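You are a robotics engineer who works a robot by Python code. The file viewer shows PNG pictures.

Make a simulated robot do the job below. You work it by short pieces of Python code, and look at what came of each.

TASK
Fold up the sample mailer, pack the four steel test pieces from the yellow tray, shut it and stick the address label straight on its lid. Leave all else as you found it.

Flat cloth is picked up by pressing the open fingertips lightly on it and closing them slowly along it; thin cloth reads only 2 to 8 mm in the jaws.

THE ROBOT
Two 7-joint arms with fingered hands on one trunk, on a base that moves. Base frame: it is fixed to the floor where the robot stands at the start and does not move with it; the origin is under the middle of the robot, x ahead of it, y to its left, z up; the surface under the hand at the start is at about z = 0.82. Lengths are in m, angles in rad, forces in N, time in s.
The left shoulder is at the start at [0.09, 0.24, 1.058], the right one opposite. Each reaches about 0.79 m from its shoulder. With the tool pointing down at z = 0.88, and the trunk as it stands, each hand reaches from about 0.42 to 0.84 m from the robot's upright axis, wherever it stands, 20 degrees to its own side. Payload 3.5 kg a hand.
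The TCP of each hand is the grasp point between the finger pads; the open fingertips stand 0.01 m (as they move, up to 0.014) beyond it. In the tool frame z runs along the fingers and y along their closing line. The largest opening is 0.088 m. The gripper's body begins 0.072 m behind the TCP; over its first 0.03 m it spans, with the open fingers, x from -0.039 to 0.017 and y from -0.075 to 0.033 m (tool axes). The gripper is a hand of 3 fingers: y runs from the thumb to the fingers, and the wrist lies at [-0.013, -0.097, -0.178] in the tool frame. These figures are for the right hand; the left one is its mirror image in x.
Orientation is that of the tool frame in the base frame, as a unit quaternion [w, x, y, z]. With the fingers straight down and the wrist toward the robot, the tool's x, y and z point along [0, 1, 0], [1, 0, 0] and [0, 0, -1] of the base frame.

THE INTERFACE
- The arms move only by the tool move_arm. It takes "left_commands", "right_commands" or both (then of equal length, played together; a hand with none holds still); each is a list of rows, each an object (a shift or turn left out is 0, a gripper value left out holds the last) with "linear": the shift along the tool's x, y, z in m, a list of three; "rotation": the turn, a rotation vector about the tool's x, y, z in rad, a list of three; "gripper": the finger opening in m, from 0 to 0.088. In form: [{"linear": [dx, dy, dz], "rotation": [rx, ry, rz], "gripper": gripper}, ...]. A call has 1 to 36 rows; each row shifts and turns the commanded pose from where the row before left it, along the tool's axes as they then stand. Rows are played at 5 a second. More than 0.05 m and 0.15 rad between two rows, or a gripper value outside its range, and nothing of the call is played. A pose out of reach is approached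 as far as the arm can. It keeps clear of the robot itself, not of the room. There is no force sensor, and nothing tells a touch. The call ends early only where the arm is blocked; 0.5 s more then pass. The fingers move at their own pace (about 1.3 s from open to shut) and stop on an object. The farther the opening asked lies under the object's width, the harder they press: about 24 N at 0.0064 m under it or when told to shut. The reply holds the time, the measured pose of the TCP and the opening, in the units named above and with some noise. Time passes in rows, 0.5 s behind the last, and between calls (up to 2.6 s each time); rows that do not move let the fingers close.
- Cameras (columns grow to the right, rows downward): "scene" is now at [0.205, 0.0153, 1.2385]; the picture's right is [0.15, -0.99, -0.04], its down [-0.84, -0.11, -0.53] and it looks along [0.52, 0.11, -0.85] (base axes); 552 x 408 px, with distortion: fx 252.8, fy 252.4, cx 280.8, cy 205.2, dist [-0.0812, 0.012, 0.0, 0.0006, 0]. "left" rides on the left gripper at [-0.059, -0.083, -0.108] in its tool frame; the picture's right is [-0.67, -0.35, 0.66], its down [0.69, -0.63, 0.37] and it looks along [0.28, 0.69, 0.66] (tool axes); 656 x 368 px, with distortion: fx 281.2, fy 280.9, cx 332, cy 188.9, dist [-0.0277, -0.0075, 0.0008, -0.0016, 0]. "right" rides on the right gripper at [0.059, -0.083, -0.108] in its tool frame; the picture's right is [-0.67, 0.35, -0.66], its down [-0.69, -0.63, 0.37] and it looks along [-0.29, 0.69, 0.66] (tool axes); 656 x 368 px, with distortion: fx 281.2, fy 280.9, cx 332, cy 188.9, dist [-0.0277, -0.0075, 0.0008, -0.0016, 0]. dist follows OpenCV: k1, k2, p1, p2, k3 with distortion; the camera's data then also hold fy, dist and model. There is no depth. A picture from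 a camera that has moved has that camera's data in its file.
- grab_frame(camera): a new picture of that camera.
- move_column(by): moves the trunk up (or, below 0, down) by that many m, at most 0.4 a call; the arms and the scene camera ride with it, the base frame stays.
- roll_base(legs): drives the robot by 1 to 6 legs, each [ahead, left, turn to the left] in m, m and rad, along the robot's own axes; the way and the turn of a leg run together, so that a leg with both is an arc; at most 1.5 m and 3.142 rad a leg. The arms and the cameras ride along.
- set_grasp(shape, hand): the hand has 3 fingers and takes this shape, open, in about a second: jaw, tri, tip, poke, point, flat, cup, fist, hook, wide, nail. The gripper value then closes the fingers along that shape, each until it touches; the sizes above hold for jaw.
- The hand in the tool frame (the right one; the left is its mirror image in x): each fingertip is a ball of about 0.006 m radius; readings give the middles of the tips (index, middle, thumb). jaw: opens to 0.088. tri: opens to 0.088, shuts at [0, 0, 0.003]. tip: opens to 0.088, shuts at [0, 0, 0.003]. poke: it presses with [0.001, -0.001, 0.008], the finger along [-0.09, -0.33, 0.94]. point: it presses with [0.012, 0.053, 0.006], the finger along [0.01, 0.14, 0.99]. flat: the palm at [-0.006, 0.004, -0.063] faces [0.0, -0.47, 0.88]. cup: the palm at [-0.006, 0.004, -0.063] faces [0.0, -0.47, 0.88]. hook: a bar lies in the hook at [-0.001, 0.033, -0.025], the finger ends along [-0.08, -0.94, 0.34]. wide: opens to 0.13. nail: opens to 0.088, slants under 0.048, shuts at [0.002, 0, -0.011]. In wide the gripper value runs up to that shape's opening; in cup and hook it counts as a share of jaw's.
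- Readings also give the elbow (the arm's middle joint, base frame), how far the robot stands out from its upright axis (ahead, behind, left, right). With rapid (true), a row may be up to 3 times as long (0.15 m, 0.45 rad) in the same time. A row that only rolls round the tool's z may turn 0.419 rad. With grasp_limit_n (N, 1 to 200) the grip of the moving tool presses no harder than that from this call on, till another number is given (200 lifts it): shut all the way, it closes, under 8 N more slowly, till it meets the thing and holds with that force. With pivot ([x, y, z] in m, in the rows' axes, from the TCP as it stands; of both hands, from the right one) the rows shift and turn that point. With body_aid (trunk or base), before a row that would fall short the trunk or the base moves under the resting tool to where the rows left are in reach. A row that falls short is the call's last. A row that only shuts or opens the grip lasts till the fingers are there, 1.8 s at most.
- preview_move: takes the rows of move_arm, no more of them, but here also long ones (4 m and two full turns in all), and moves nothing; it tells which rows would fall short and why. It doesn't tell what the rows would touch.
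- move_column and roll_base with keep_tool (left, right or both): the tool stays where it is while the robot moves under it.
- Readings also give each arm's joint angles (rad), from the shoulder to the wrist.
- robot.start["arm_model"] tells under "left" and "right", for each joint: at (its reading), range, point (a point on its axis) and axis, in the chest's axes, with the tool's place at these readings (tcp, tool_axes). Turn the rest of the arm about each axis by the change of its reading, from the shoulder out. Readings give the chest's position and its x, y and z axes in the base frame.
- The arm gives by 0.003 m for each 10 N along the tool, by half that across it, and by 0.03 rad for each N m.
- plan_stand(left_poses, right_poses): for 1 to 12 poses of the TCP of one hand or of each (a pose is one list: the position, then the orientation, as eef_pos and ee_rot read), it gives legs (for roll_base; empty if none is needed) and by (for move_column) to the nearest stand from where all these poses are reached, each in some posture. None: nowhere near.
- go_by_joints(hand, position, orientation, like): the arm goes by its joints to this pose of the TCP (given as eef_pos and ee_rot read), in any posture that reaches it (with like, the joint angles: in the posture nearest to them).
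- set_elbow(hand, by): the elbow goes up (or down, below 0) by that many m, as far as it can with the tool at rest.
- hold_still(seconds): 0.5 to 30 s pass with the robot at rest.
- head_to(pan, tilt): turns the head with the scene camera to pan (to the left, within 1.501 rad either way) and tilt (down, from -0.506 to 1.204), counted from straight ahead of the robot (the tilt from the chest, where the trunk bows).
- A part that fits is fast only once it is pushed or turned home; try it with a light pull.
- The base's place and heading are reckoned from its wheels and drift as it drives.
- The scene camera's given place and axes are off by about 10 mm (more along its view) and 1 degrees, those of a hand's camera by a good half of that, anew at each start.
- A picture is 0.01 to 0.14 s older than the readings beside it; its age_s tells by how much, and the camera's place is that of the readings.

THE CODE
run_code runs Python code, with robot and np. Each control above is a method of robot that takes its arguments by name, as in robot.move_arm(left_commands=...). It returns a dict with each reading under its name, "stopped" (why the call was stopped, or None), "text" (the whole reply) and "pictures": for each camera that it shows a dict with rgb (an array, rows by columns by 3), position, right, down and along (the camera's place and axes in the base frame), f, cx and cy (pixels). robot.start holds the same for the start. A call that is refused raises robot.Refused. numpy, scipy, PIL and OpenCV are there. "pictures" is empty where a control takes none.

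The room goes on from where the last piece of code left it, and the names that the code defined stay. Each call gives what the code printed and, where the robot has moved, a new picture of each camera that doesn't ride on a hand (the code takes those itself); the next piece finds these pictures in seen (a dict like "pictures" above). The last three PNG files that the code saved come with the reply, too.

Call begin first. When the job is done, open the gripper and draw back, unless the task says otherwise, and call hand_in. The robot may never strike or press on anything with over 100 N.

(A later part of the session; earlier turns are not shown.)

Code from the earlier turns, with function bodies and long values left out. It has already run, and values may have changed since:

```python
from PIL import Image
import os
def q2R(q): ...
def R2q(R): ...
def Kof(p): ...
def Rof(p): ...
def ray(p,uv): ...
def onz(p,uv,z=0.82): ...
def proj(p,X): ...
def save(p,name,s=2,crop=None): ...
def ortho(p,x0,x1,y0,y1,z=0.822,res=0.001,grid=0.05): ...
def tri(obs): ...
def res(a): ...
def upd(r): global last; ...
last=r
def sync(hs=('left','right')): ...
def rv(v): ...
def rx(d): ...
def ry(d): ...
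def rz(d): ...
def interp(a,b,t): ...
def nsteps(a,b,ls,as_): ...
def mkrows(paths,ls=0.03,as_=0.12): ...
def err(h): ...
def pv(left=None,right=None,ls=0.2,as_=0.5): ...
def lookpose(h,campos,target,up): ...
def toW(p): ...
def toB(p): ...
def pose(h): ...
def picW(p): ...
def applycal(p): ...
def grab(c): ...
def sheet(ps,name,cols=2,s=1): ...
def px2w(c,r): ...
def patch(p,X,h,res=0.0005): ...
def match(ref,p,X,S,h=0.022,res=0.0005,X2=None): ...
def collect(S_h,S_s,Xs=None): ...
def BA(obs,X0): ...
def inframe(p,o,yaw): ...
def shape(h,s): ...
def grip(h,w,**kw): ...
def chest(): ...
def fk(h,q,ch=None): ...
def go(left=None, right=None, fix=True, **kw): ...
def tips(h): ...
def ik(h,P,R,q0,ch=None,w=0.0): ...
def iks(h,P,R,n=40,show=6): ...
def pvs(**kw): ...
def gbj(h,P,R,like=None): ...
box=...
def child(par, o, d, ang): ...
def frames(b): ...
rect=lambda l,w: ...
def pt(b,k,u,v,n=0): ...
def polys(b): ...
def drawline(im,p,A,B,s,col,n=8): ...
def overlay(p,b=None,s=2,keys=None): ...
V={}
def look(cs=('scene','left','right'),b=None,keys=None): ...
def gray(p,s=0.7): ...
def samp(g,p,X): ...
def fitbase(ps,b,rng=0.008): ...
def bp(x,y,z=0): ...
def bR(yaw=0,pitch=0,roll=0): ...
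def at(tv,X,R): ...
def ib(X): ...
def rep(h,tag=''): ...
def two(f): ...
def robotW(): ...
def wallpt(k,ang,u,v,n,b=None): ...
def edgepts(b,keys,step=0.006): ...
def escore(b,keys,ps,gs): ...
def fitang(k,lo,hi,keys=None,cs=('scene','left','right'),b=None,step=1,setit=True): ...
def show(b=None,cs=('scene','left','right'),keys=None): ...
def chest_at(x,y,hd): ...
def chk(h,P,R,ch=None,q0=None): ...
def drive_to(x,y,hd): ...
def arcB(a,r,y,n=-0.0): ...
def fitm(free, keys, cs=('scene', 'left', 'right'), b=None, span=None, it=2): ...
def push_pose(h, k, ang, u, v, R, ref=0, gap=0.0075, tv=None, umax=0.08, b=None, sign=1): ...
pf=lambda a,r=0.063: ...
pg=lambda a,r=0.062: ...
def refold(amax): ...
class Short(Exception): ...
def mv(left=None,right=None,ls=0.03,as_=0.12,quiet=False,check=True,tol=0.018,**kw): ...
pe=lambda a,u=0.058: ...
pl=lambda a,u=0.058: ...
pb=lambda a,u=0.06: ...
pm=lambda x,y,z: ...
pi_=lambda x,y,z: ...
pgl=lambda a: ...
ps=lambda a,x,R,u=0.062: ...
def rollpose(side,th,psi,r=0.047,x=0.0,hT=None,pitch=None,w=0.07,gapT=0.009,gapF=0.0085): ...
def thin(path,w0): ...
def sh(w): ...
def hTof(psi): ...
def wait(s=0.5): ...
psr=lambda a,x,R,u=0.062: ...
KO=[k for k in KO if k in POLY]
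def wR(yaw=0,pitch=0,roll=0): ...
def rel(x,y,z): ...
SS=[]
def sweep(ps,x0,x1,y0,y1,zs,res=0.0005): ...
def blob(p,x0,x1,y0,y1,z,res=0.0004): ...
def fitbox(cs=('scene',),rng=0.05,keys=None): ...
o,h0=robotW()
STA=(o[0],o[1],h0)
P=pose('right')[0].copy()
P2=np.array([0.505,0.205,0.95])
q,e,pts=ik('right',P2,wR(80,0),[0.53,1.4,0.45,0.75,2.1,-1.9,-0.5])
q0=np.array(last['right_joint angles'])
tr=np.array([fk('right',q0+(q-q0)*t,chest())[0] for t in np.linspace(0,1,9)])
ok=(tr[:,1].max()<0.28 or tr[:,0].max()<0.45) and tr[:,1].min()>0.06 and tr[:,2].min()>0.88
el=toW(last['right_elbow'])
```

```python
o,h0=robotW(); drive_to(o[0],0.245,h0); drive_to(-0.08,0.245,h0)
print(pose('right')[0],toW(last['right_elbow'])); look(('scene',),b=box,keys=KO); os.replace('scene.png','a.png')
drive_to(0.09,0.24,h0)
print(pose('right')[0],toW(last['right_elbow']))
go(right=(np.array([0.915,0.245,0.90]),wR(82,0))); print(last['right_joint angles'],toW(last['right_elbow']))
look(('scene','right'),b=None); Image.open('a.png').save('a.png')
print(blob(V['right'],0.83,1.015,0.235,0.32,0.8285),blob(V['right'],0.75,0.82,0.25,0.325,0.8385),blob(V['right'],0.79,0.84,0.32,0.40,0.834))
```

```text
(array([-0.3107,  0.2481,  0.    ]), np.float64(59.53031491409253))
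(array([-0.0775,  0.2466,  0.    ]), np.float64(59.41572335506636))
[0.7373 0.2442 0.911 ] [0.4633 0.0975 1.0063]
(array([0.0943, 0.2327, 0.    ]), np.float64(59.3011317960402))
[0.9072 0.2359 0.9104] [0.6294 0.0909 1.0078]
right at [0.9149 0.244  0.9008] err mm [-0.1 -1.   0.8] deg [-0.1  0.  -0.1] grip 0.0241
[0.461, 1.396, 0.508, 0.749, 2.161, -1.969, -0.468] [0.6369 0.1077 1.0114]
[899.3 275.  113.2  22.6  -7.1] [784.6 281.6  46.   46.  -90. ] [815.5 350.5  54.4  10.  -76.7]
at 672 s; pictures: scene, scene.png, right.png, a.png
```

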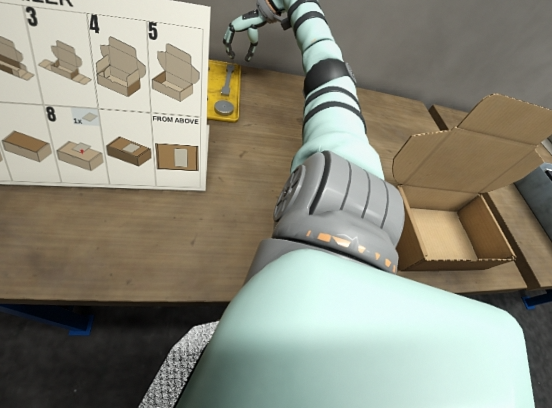

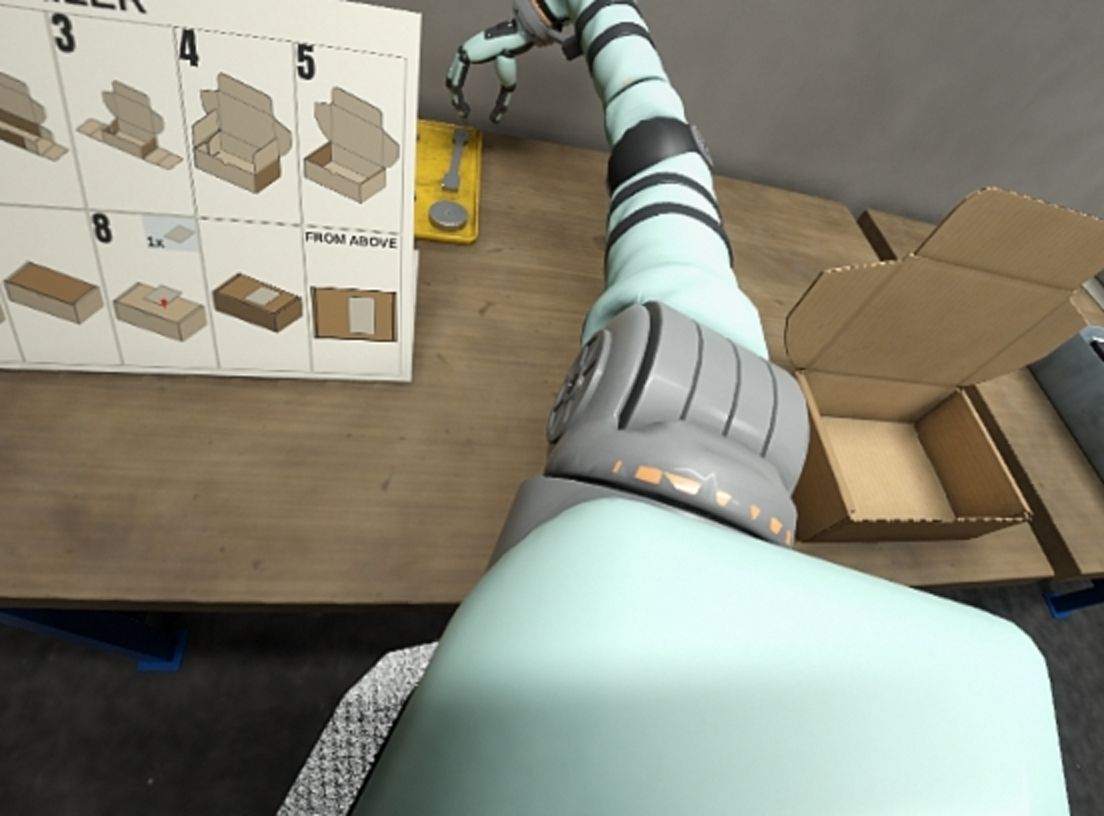

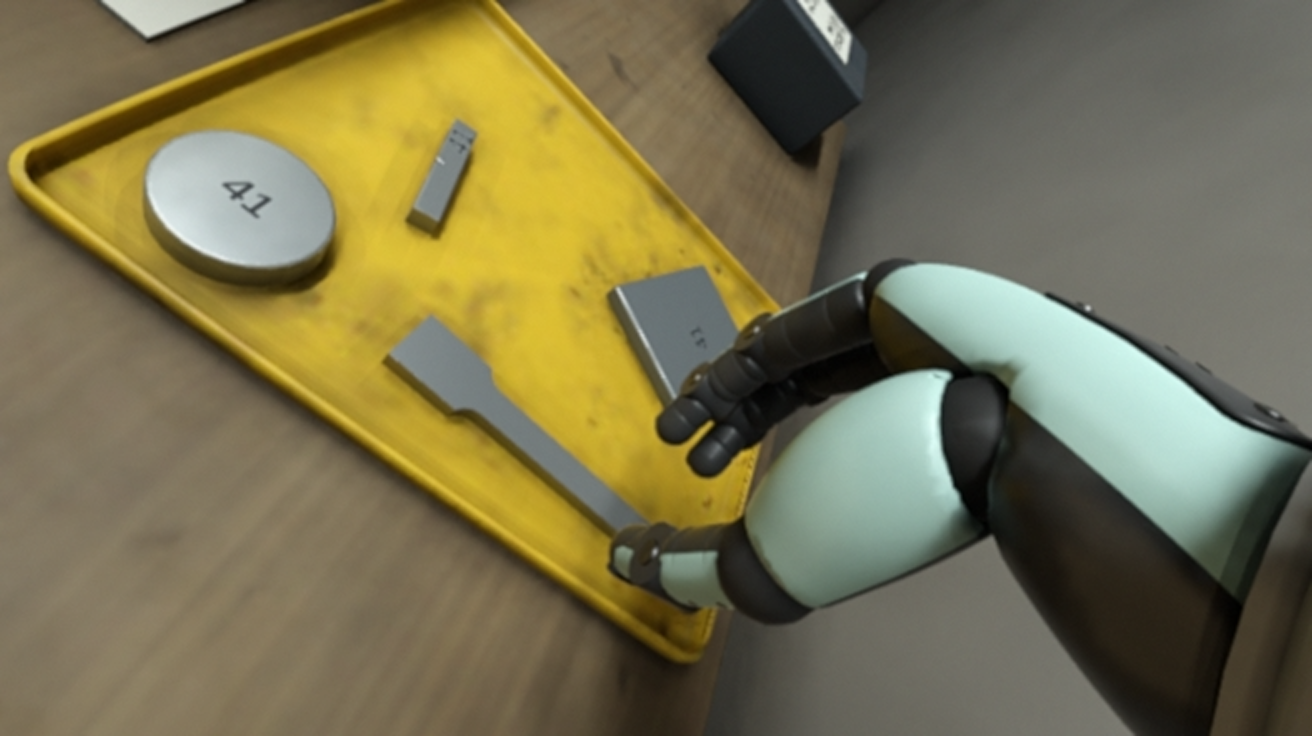

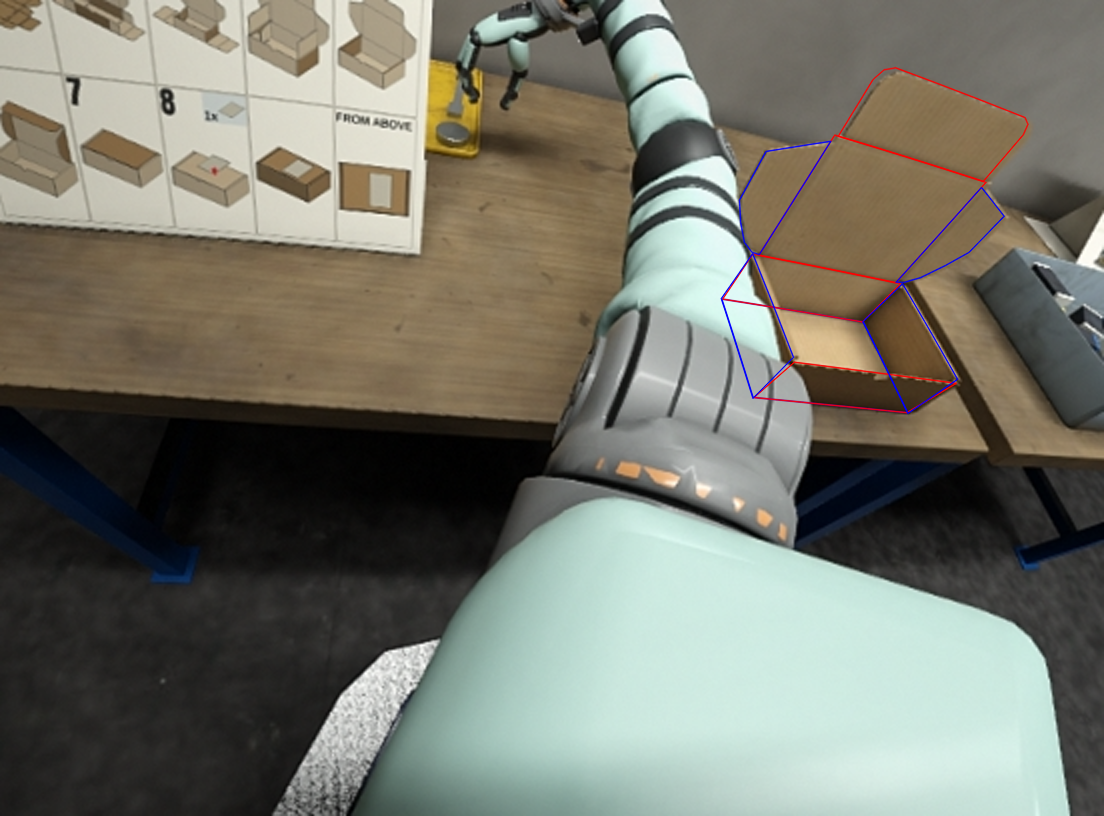

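```python
def wrep(h,tag=''):
    e=err(h); print(tag,h,'err',np.round(e[0]*1000,1),np.round(e[1],1),'tips',np.round(tips(h)*1000,1).tolist(),'w',last[h+'_gripper_width'])
G=np.array([0.920,0.2724,0]); Rg=wR(82.8,0)
go(right=(G+[0,0,0.85],Rg)); print(toW(last['right_elbow']))
for z in (0.838,0.833,0.831,0.829):
    mv(right=(G+[0,0,z],Rg),ls=0.006,quiet=True); wrep('right',z)
look(('right',))
```

```text
right at [0.9188 0.2725 0.8509] err mm [-1.2  0.1  0.9] deg [ 0.1 -0.2  0.1] grip 0.0241
[0.6368 0.1268 0.9888]
0.838 right err [-1.3 -1.1  0.8] [ 0.1 -0.1  0.1] tips [[916.7, 290.8, 835.7], [929.6, 288.8, 835.3], [916.1, 252.8, 836.2]] w 0.0241
0.833 right err [ 0.  -1.6  2.1] [ 0.1 -0.1  0.1] tips [[918.0, 290.3, 832.0], [930.9, 288.3, 831.6], [917.4, 252.3, 832.5]] w 0.0241
0.831 right err [0.4 0.4 2.9] [ 0.1 -0.2  0.1] tips [[918.4, 292.3, 830.8], [931.3, 290.3, 830.4], [919.0, 253.1, 830.2]] w 0.0241
0.829 right err [-1.2  0.8  5.6] [ 0.2 -0.4 -0. ] tips [[916.9, 292.7, 831.5], [930.4, 291.1, 831.6], [916.3, 253.2, 831.9]] w 0.0277
at 676 s; pictures: scene, right.png
```

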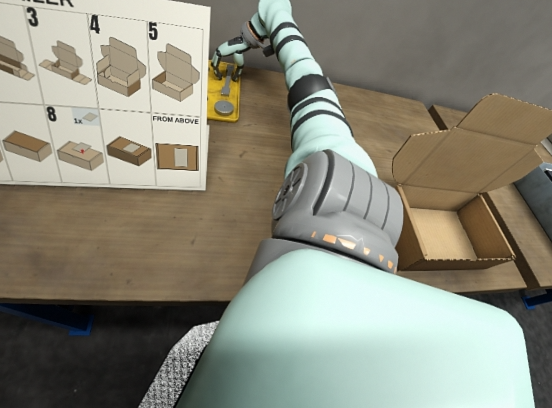

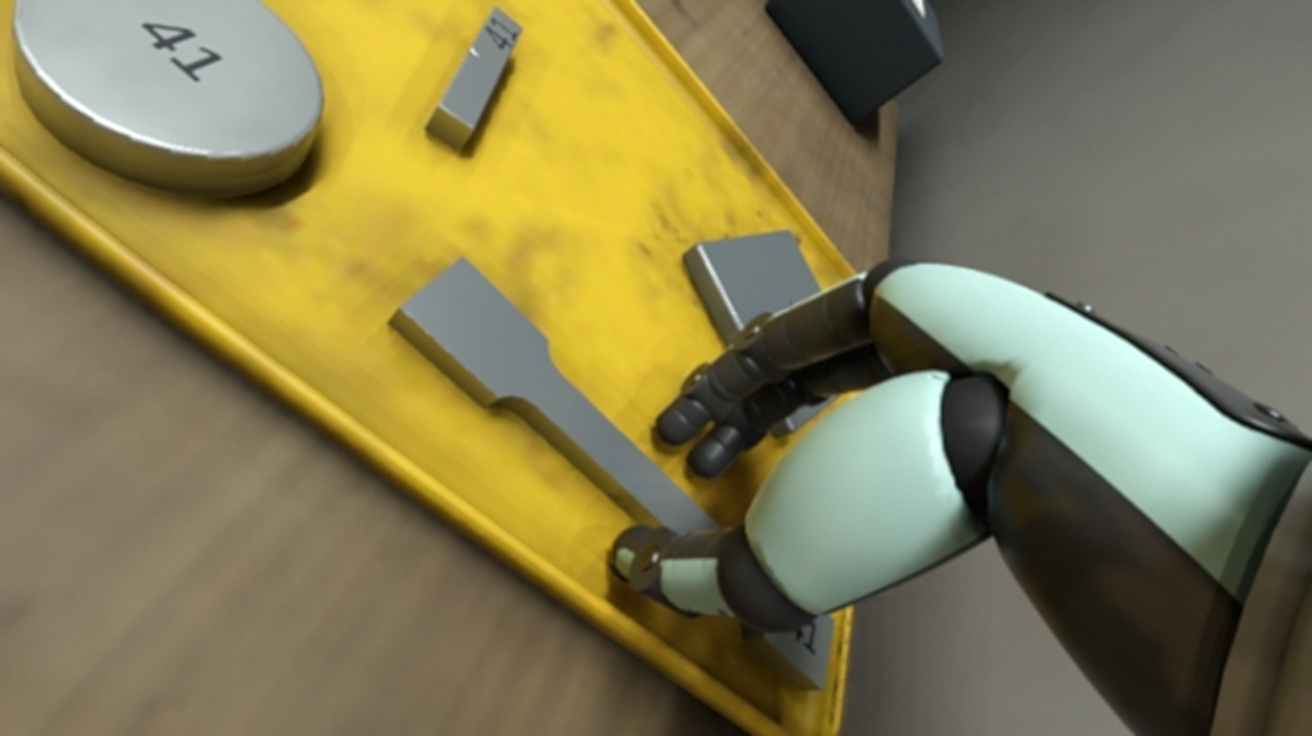

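```python
mv(right=(G+[0,0,0.8325],Rg),ls=0.006,quiet=True); wrep('right')
mv(right=(None,None,0.0),grasp_limit_n=15,quiet=True); wait(0.6); wrep('right')
mv(right=(G+[0,0,0.847],Rg),ls=0.004,quiet=True); wait(0.6); wrep('right')
look(('right',))
```

```text
right err [-0.9  0.5  2.2] [ 0.2 -0.2 -0. ] tips [[917.1, 292.4, 831.7], [930.6, 290.8, 831.7], [916.6, 253.0, 832.0]] w 0.0281
 right err [-0.2 -0.9  0.6] [ 0.1 -0.1 -0. ] tips [[916.1, 280.4, 829.9], [930.9, 279.6, 830.2], [918.1, 260.9, 830.4]] w 0.0071
 right err [-1.3 -1.1  0.3] [ 0.1 -0.1 -0. ] tips [[915.9, 279.3, 844.7], [928.1, 278.2, 844.8], [917.1, 260.1, 844.7]] w 0.0067
at 680 s; pictures: scene, right.png
```

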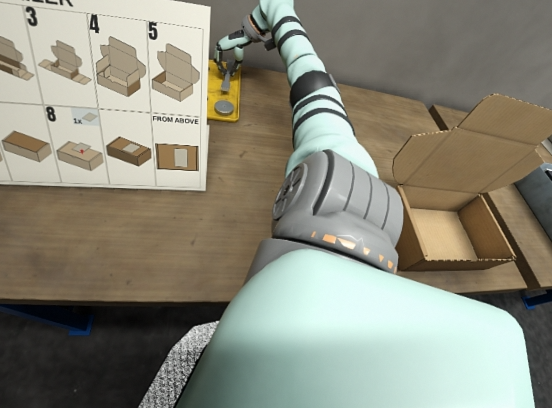

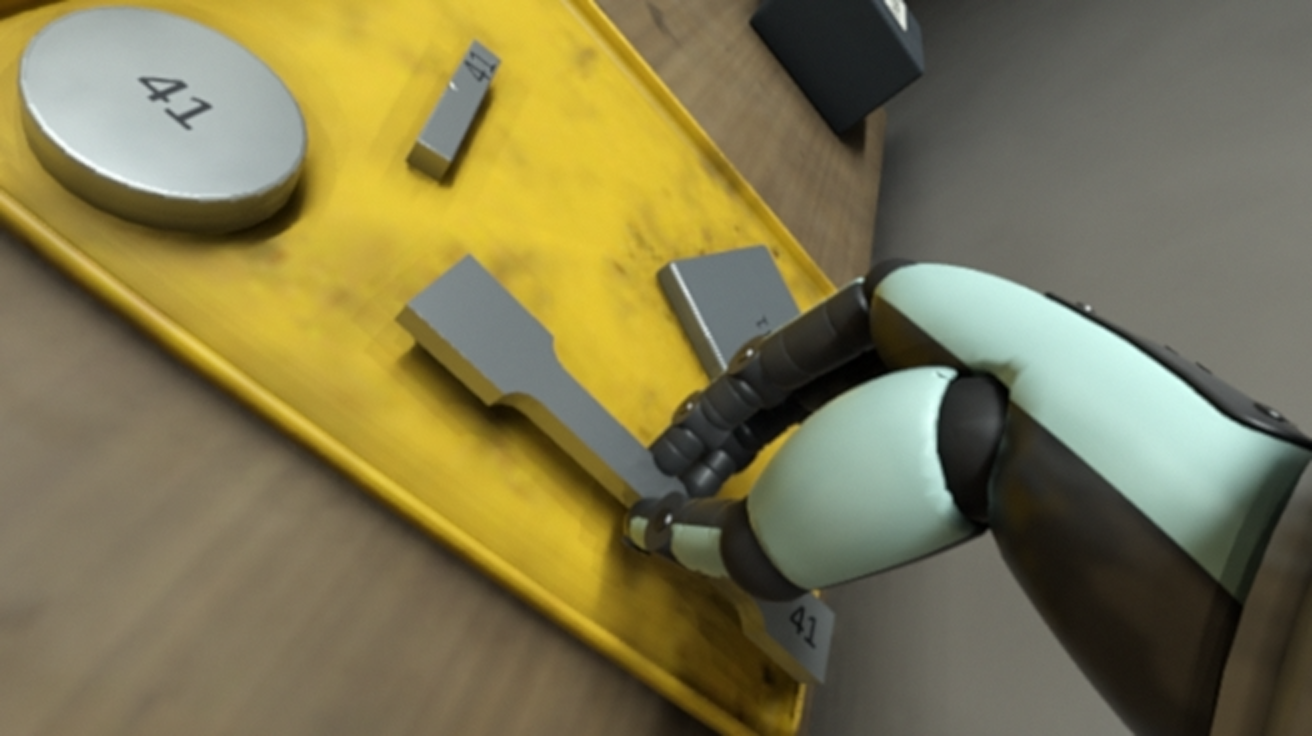

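```python
mv(right=[(G+[0,0,0.87],Rg),(np.array([0.905,0.235,0.875]),Rg)],ls=0.008,quiet=True); wrep('right'); print(toW(last['right_elbow']))
o,h0=robotW(); drive_to(o[0]-0.49,o[1],h0); wrep('right')
P=pose('right')[0].copy()
go(right=(np.array([P[0],0.2,0.875]),wR(-4.5,0)),ls=0.015,as_=0.08); print(last['right_joint angles'],toW(last['right_elbow'])); wrep('right')
upd(robot.head_to(pan=-1.25,tilt=0.7))
look(('scene','right'))
```

```text
right err [-1.5 -0.9 -0.2] [ 0.1 -0.2 -0. ] tips [[900.7, 242.0, 872.2], [913.0, 241.0, 872.3], [901.9, 222.8, 872.2]] w 0.0067
[0.6251 0.0881 0.9896]
(array([-0.4062,  0.232 ,  0.    ]), np.float64(59.12924445750096))
 right err [0. 0. 0.] [0. 0. 0.] tips [[400.2, 236.9, 873.1], [417.6, 236.1, 874.1], [406.3, 217.1, 874.2]] w 0.0068
right at [0.4079 0.2013 0.8756] err mm [1.1 1.3 0.6] deg [-0.1 -0.3  0.1] grip 0.0069
[-0.206, 1.356, 0.674, 1.529, 1.365, -1.606, 1.363] [0.0909 0.0115 1.0032]
 right err [1.1 1.3 0.6] [-0.1 -0.3  0.1] tips [[417.8, 206.1, 872.8], [416.6, 190.9, 873.3], [397.2, 202.1, 873.4]] w 0.0069
at 692 s; pictures: scene, scene.png, right.png
```

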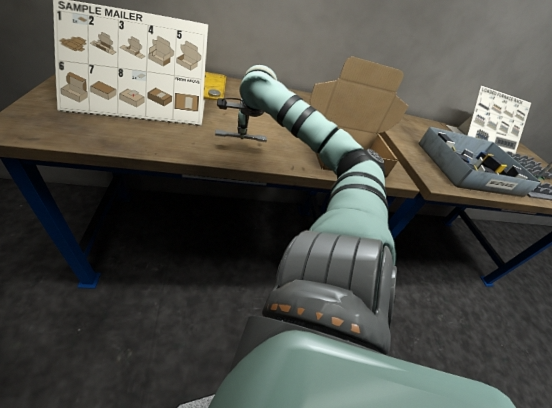

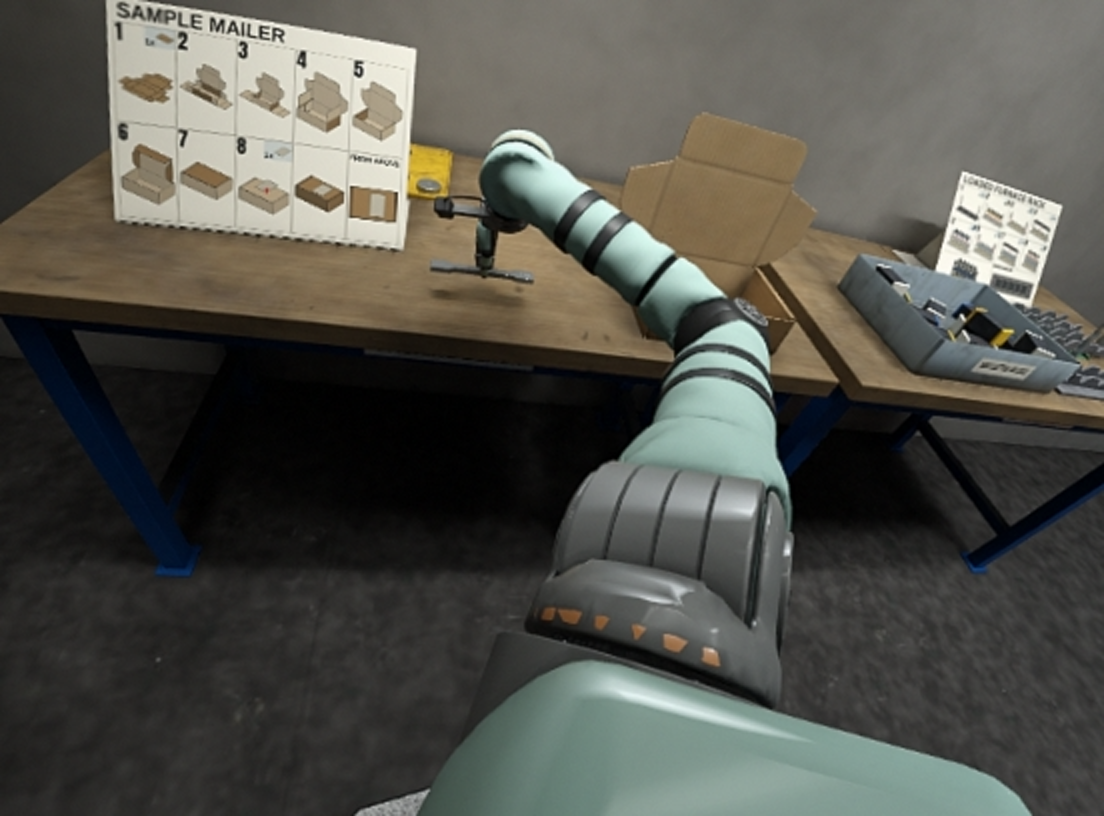

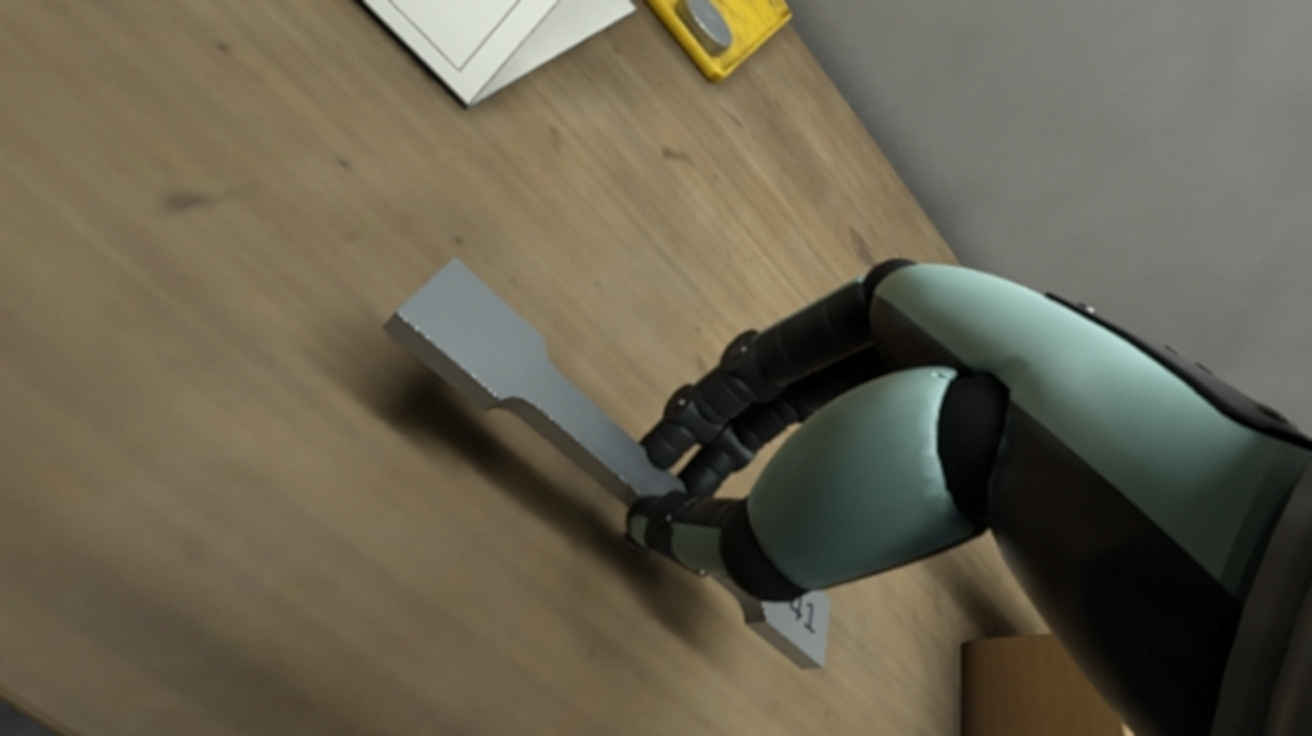

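```python
print('foot',onz(SS[1],(549,185),0))
upd(robot.head_to(pan=1.5,tilt=0.45)); A=grab('scene'); save(A,'a.png')
upd(robot.head_to(pan=-1.5,tilt=0.45)); B=grab('scene'); save(B,'b.png')
upd(robot.head_to(pan=-1.25,tilt=0.7)); print(last['stands out'],toW(last['left_elbow']),pose('left')[0])
```

```text
foot [[-1.0999 -1.5251  0.    ]]
[0.505, 0.261, 0.588, 0.759] [-0.7489  0.6744  1.0786] [-0.3366  0.7297  0.939 ]
at 699 s; pictures: scene, a.png, b.png
```

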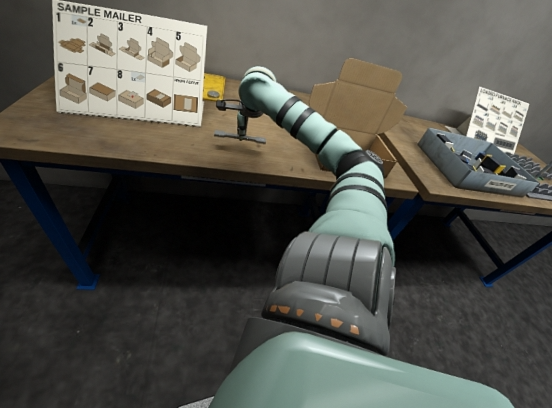

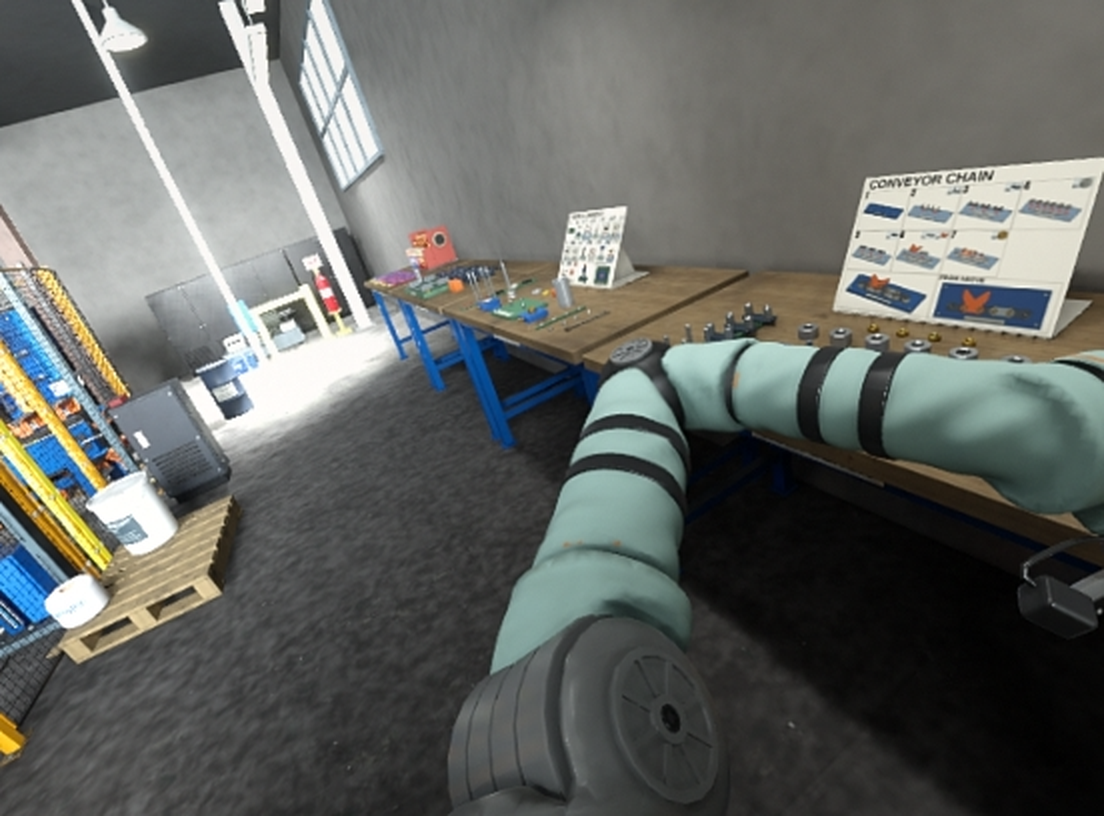

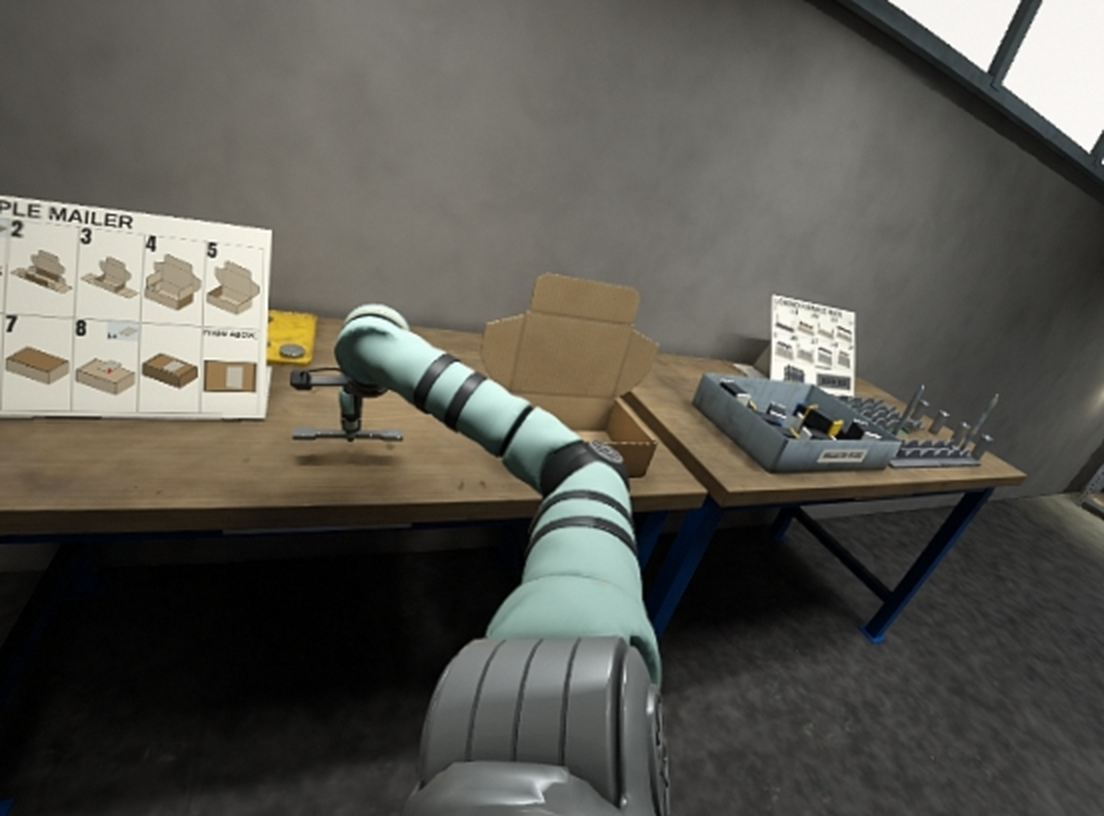

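```python
P=pose('right')[0].copy()
mv(right=(np.array([P[0],P[1],0.94]),None),ls=0.012,quiet=True)
o,h0=robotW(); drive_to(o[0],o[1]-0.37,h0); wrep('right')
look(); box.update(L=-1.4,DL=0,T=0); fitbox(cs=('scene','right'),rng=0.03); show(box,('scene','right'),keys=KO); print(ib(pose('right')[0]))
```

```text
(array([-0.4038, -0.1412,  0.    ]), np.float64(58.90006133944863))
 right err [0. 0. 0.] [0. 0. 0.] tips [[414.8, -171.6, 937.2], [414.6, -185.7, 937.7], [395.8, -174.8, 938.1]] w 0.0064
{'x': 0.4029, 'y': -0.1912, 'yaw': -4.6432} 2750
[0.0025 0.0155 0.1156]
at 703 s; pictures: scene, left.png, scene.png, right.png
```

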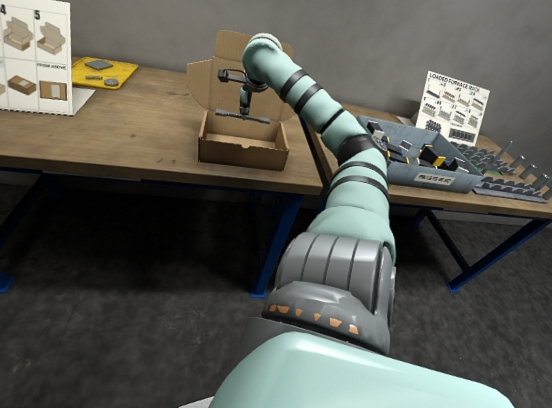

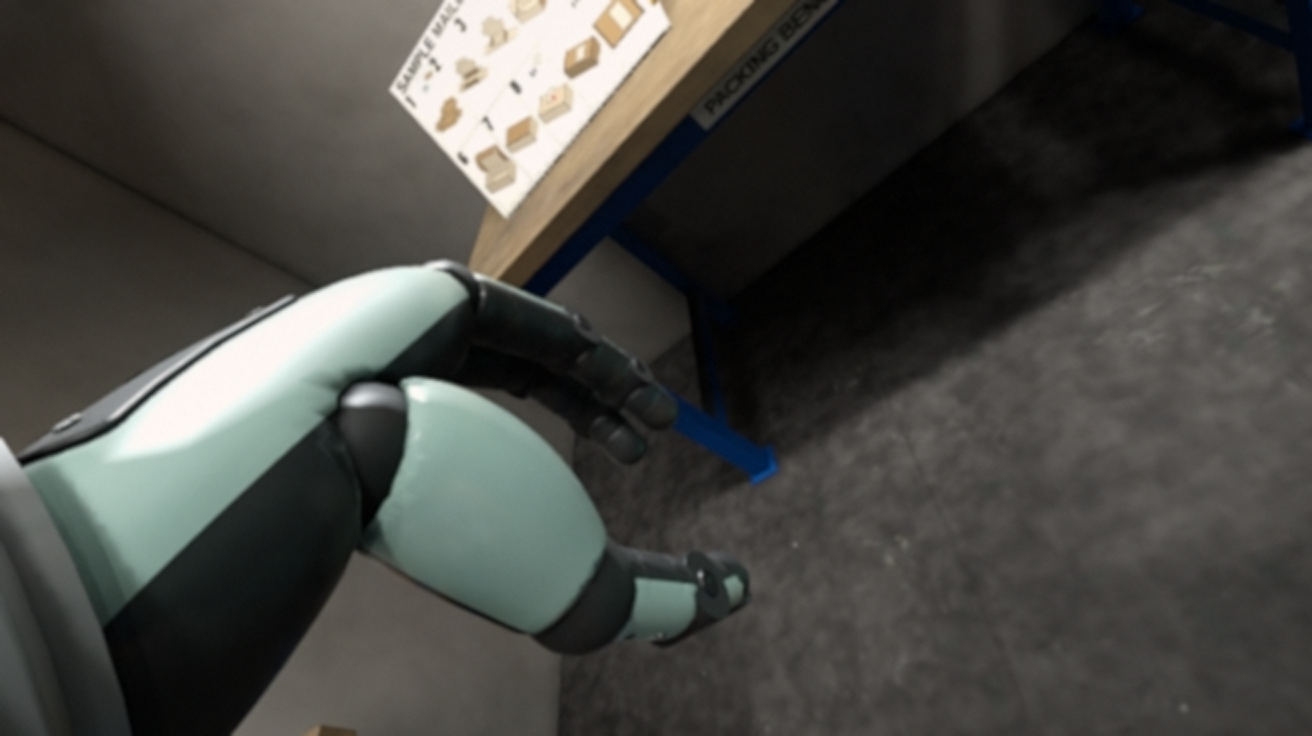

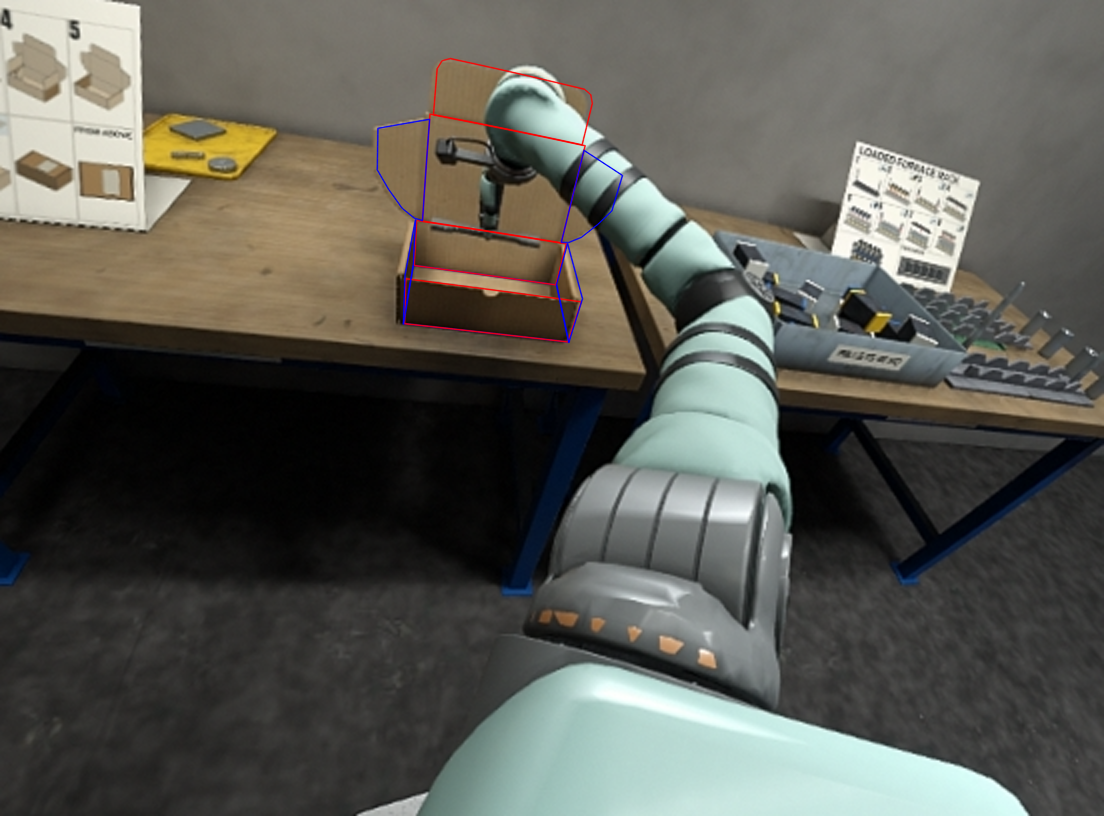

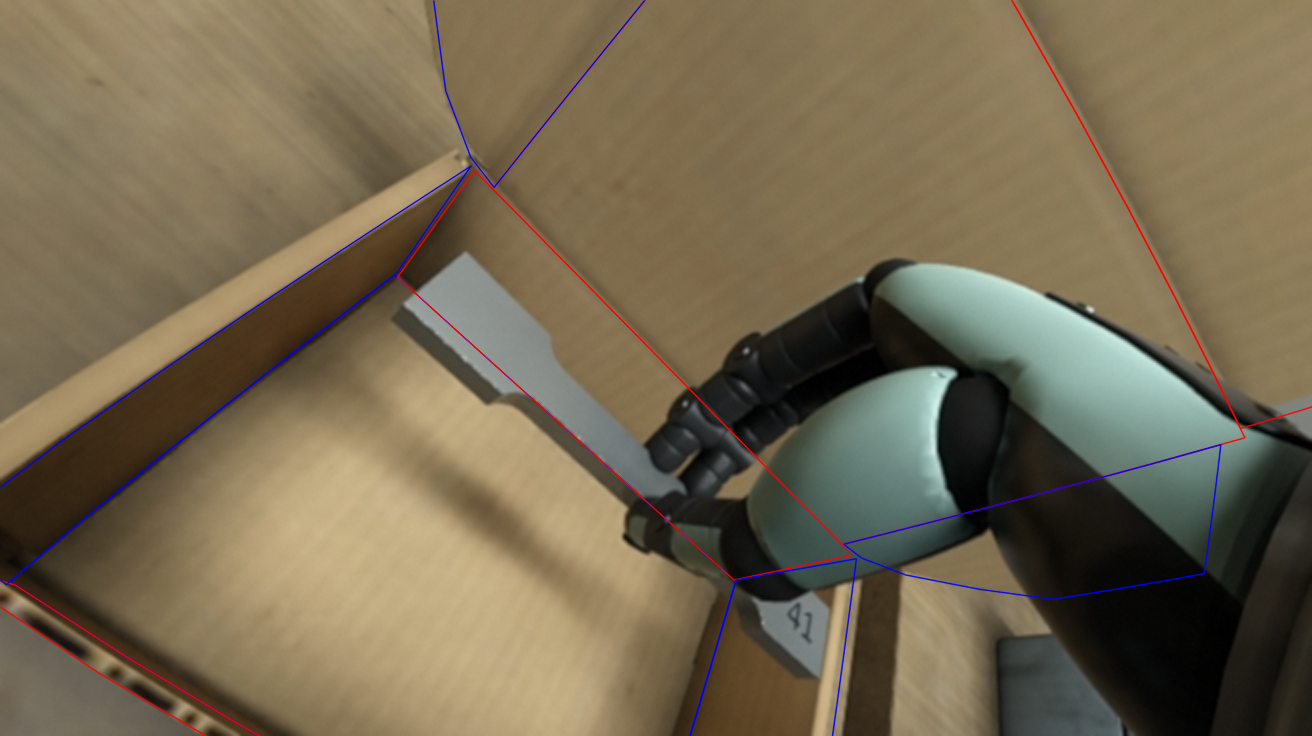

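```python
_polys0=polys
def polys(b):
    o=_polys0(b); f=frames(b)
    for k in ('IL','IR','SL','SR','F','B','L','T','DL','DR'):
        o['o'+k]=o[k]-0.0025*f[k][0][:,2]
    return o
KO=['F','B','L','T','DL','DR','oIL','oIR','oSL','oSR']
box['y']+=0.005
fitm(['x','y','yaw','B','F','L'],KO,cs=('scene','right'),it=3); show(box,('scene','right'),keys=KO); print(ib(pose('right')[0]))
```

```text
{'x': 0.4022, 'y': -0.1848, 'yaw': -6.1432, 'B': 90.4, 'F': 86.8, 'L': 0.7} 2730
[0.0035 0.0092 0.1156]
at 703 s; pictures: scene.png, right.png
```

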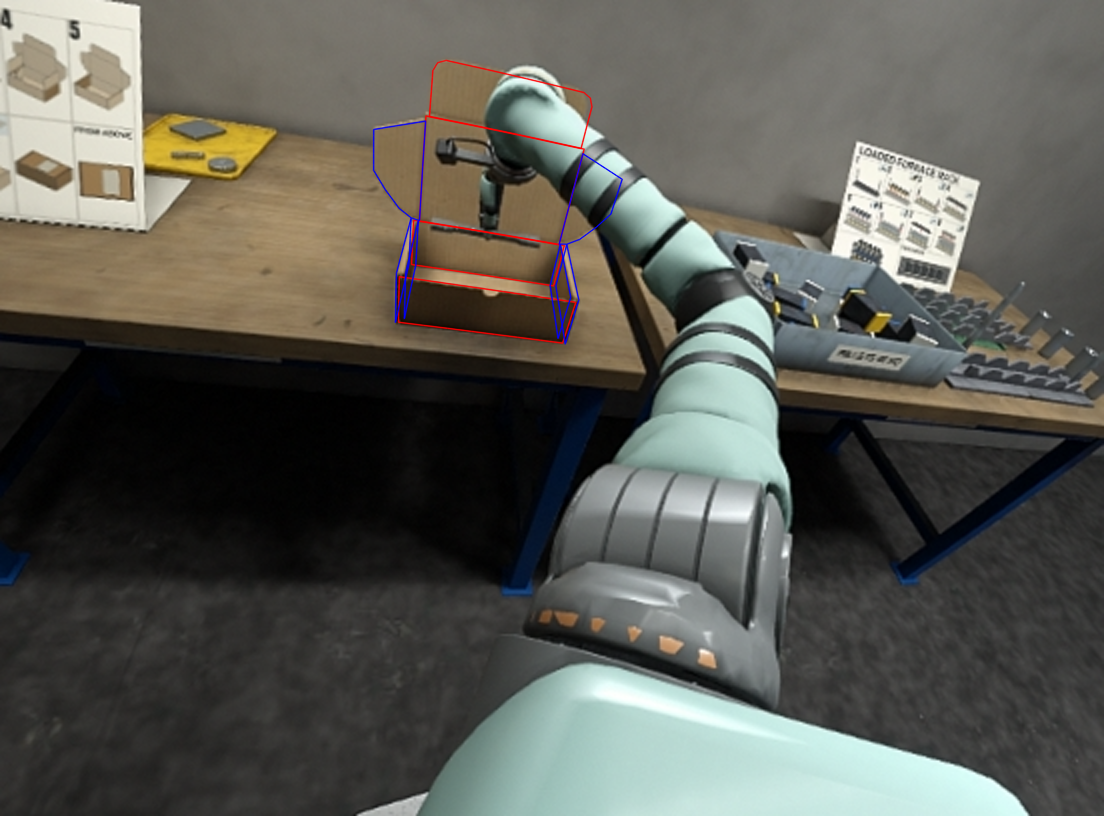

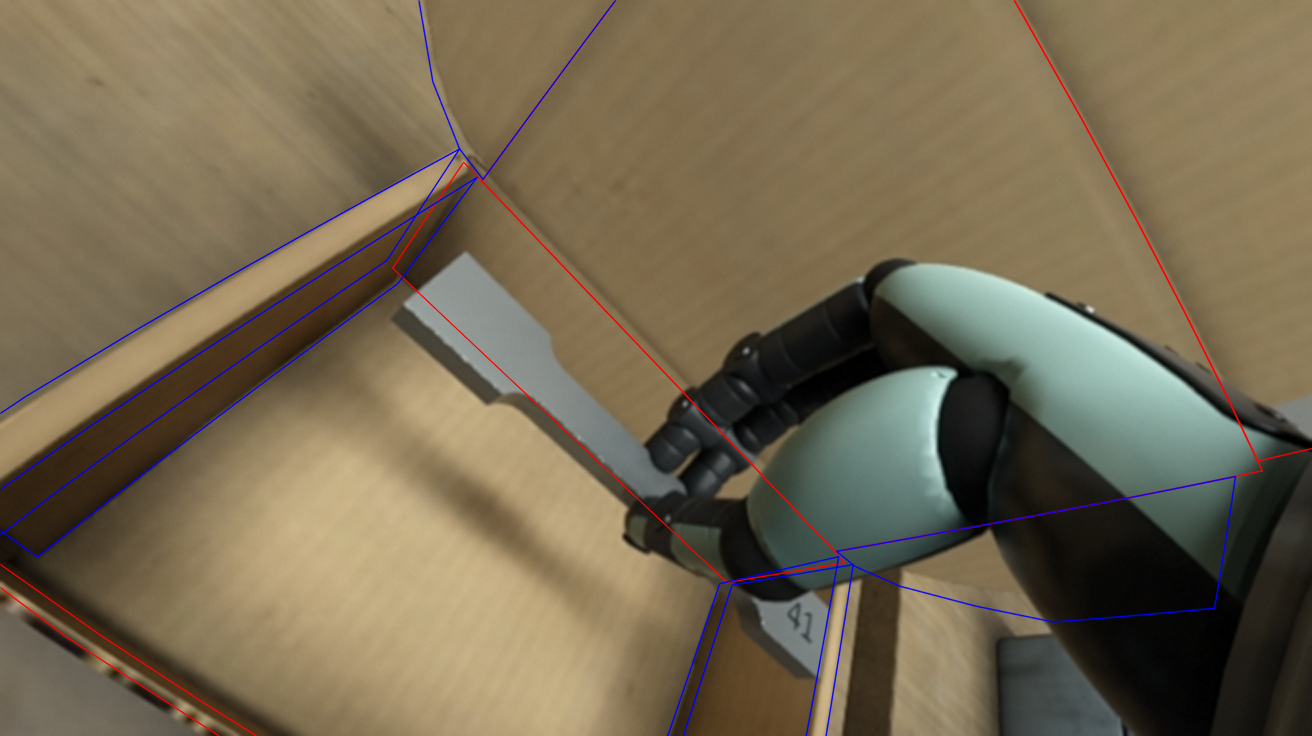

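```python
box['B']=89; box['L']=-0.5
Rd=bR(0,0)
go(right=(bp(0.03,0,0.10),Rd),ls=0.012)
mv(right=[(bp(0.033,0,0.03),Rd)],ls=0.012,quiet=True); rep('right')
for z in (0.015,0.011,0.008):
    mv(right=(bp(0.033,0,z),Rd),ls=0.004,quiet=True); rep('right',z)
look(('right',)); os.replace('right.png','a.png')
mv(right=(None,None,0.02),quiet=True); wait(0.5); rep('right')
mv(right=[(bp(0.032,0,0.03),Rd),(bp(0.0,0,0.115),Rd)],ls=0.012,quiet=True)
look(('right',)); Image.open('a.png').save('a.png')
```

```text
right at [ 0.4319 -0.1872  0.9242] err mm [-0.1  0.8 -0.3] deg [-0.1 -0.3 -0.4] grip 0.0064
 right err [ 0.  -0.3 -1. ] [-0.1 -0.3 -0.4] tips(box mm) [[40.8, 4.6, 26.1], [41.7, -9.4, 26.6], [22.2, 0.1, 27.0]] w 0.0063
0.015 right err [ 0.3  0.6 -2. ] [-0.2 -0.3 -0.4] tips(box mm) [[40.9, 5.6, 10.1], [41.8, -8.4, 10.6], [22.3, 1.0, 11.0]] w 0.0063
0.011 right err [-0.2  0.4 -1.6] [-0.1 -0.3 -0.4] tips(box mm) [[40.5, 5.3, 6.5], [41.4, -8.7, 7.0], [21.8, 0.7, 7.4]] w 0.0063
0.008 right err [0.3 0.  1.1] [-0.1 -0.5 -0.3] tips(box mm) [[41.1, 5.0, 6.3], [41.7, -9.0, 6.0], [22.0, -1.3, 5.7]] w 0.006
 right err [-0.2  1.  -1.3] [-0.2 -0.4 -0.3] tips(box mm) [[43.6, 6.7, 5.0], [45.0, -8.5, 4.8], [21.2, 0.4, 6.3]] w 0.0191
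at 713 s; pictures: scene, right.png, a.png
```

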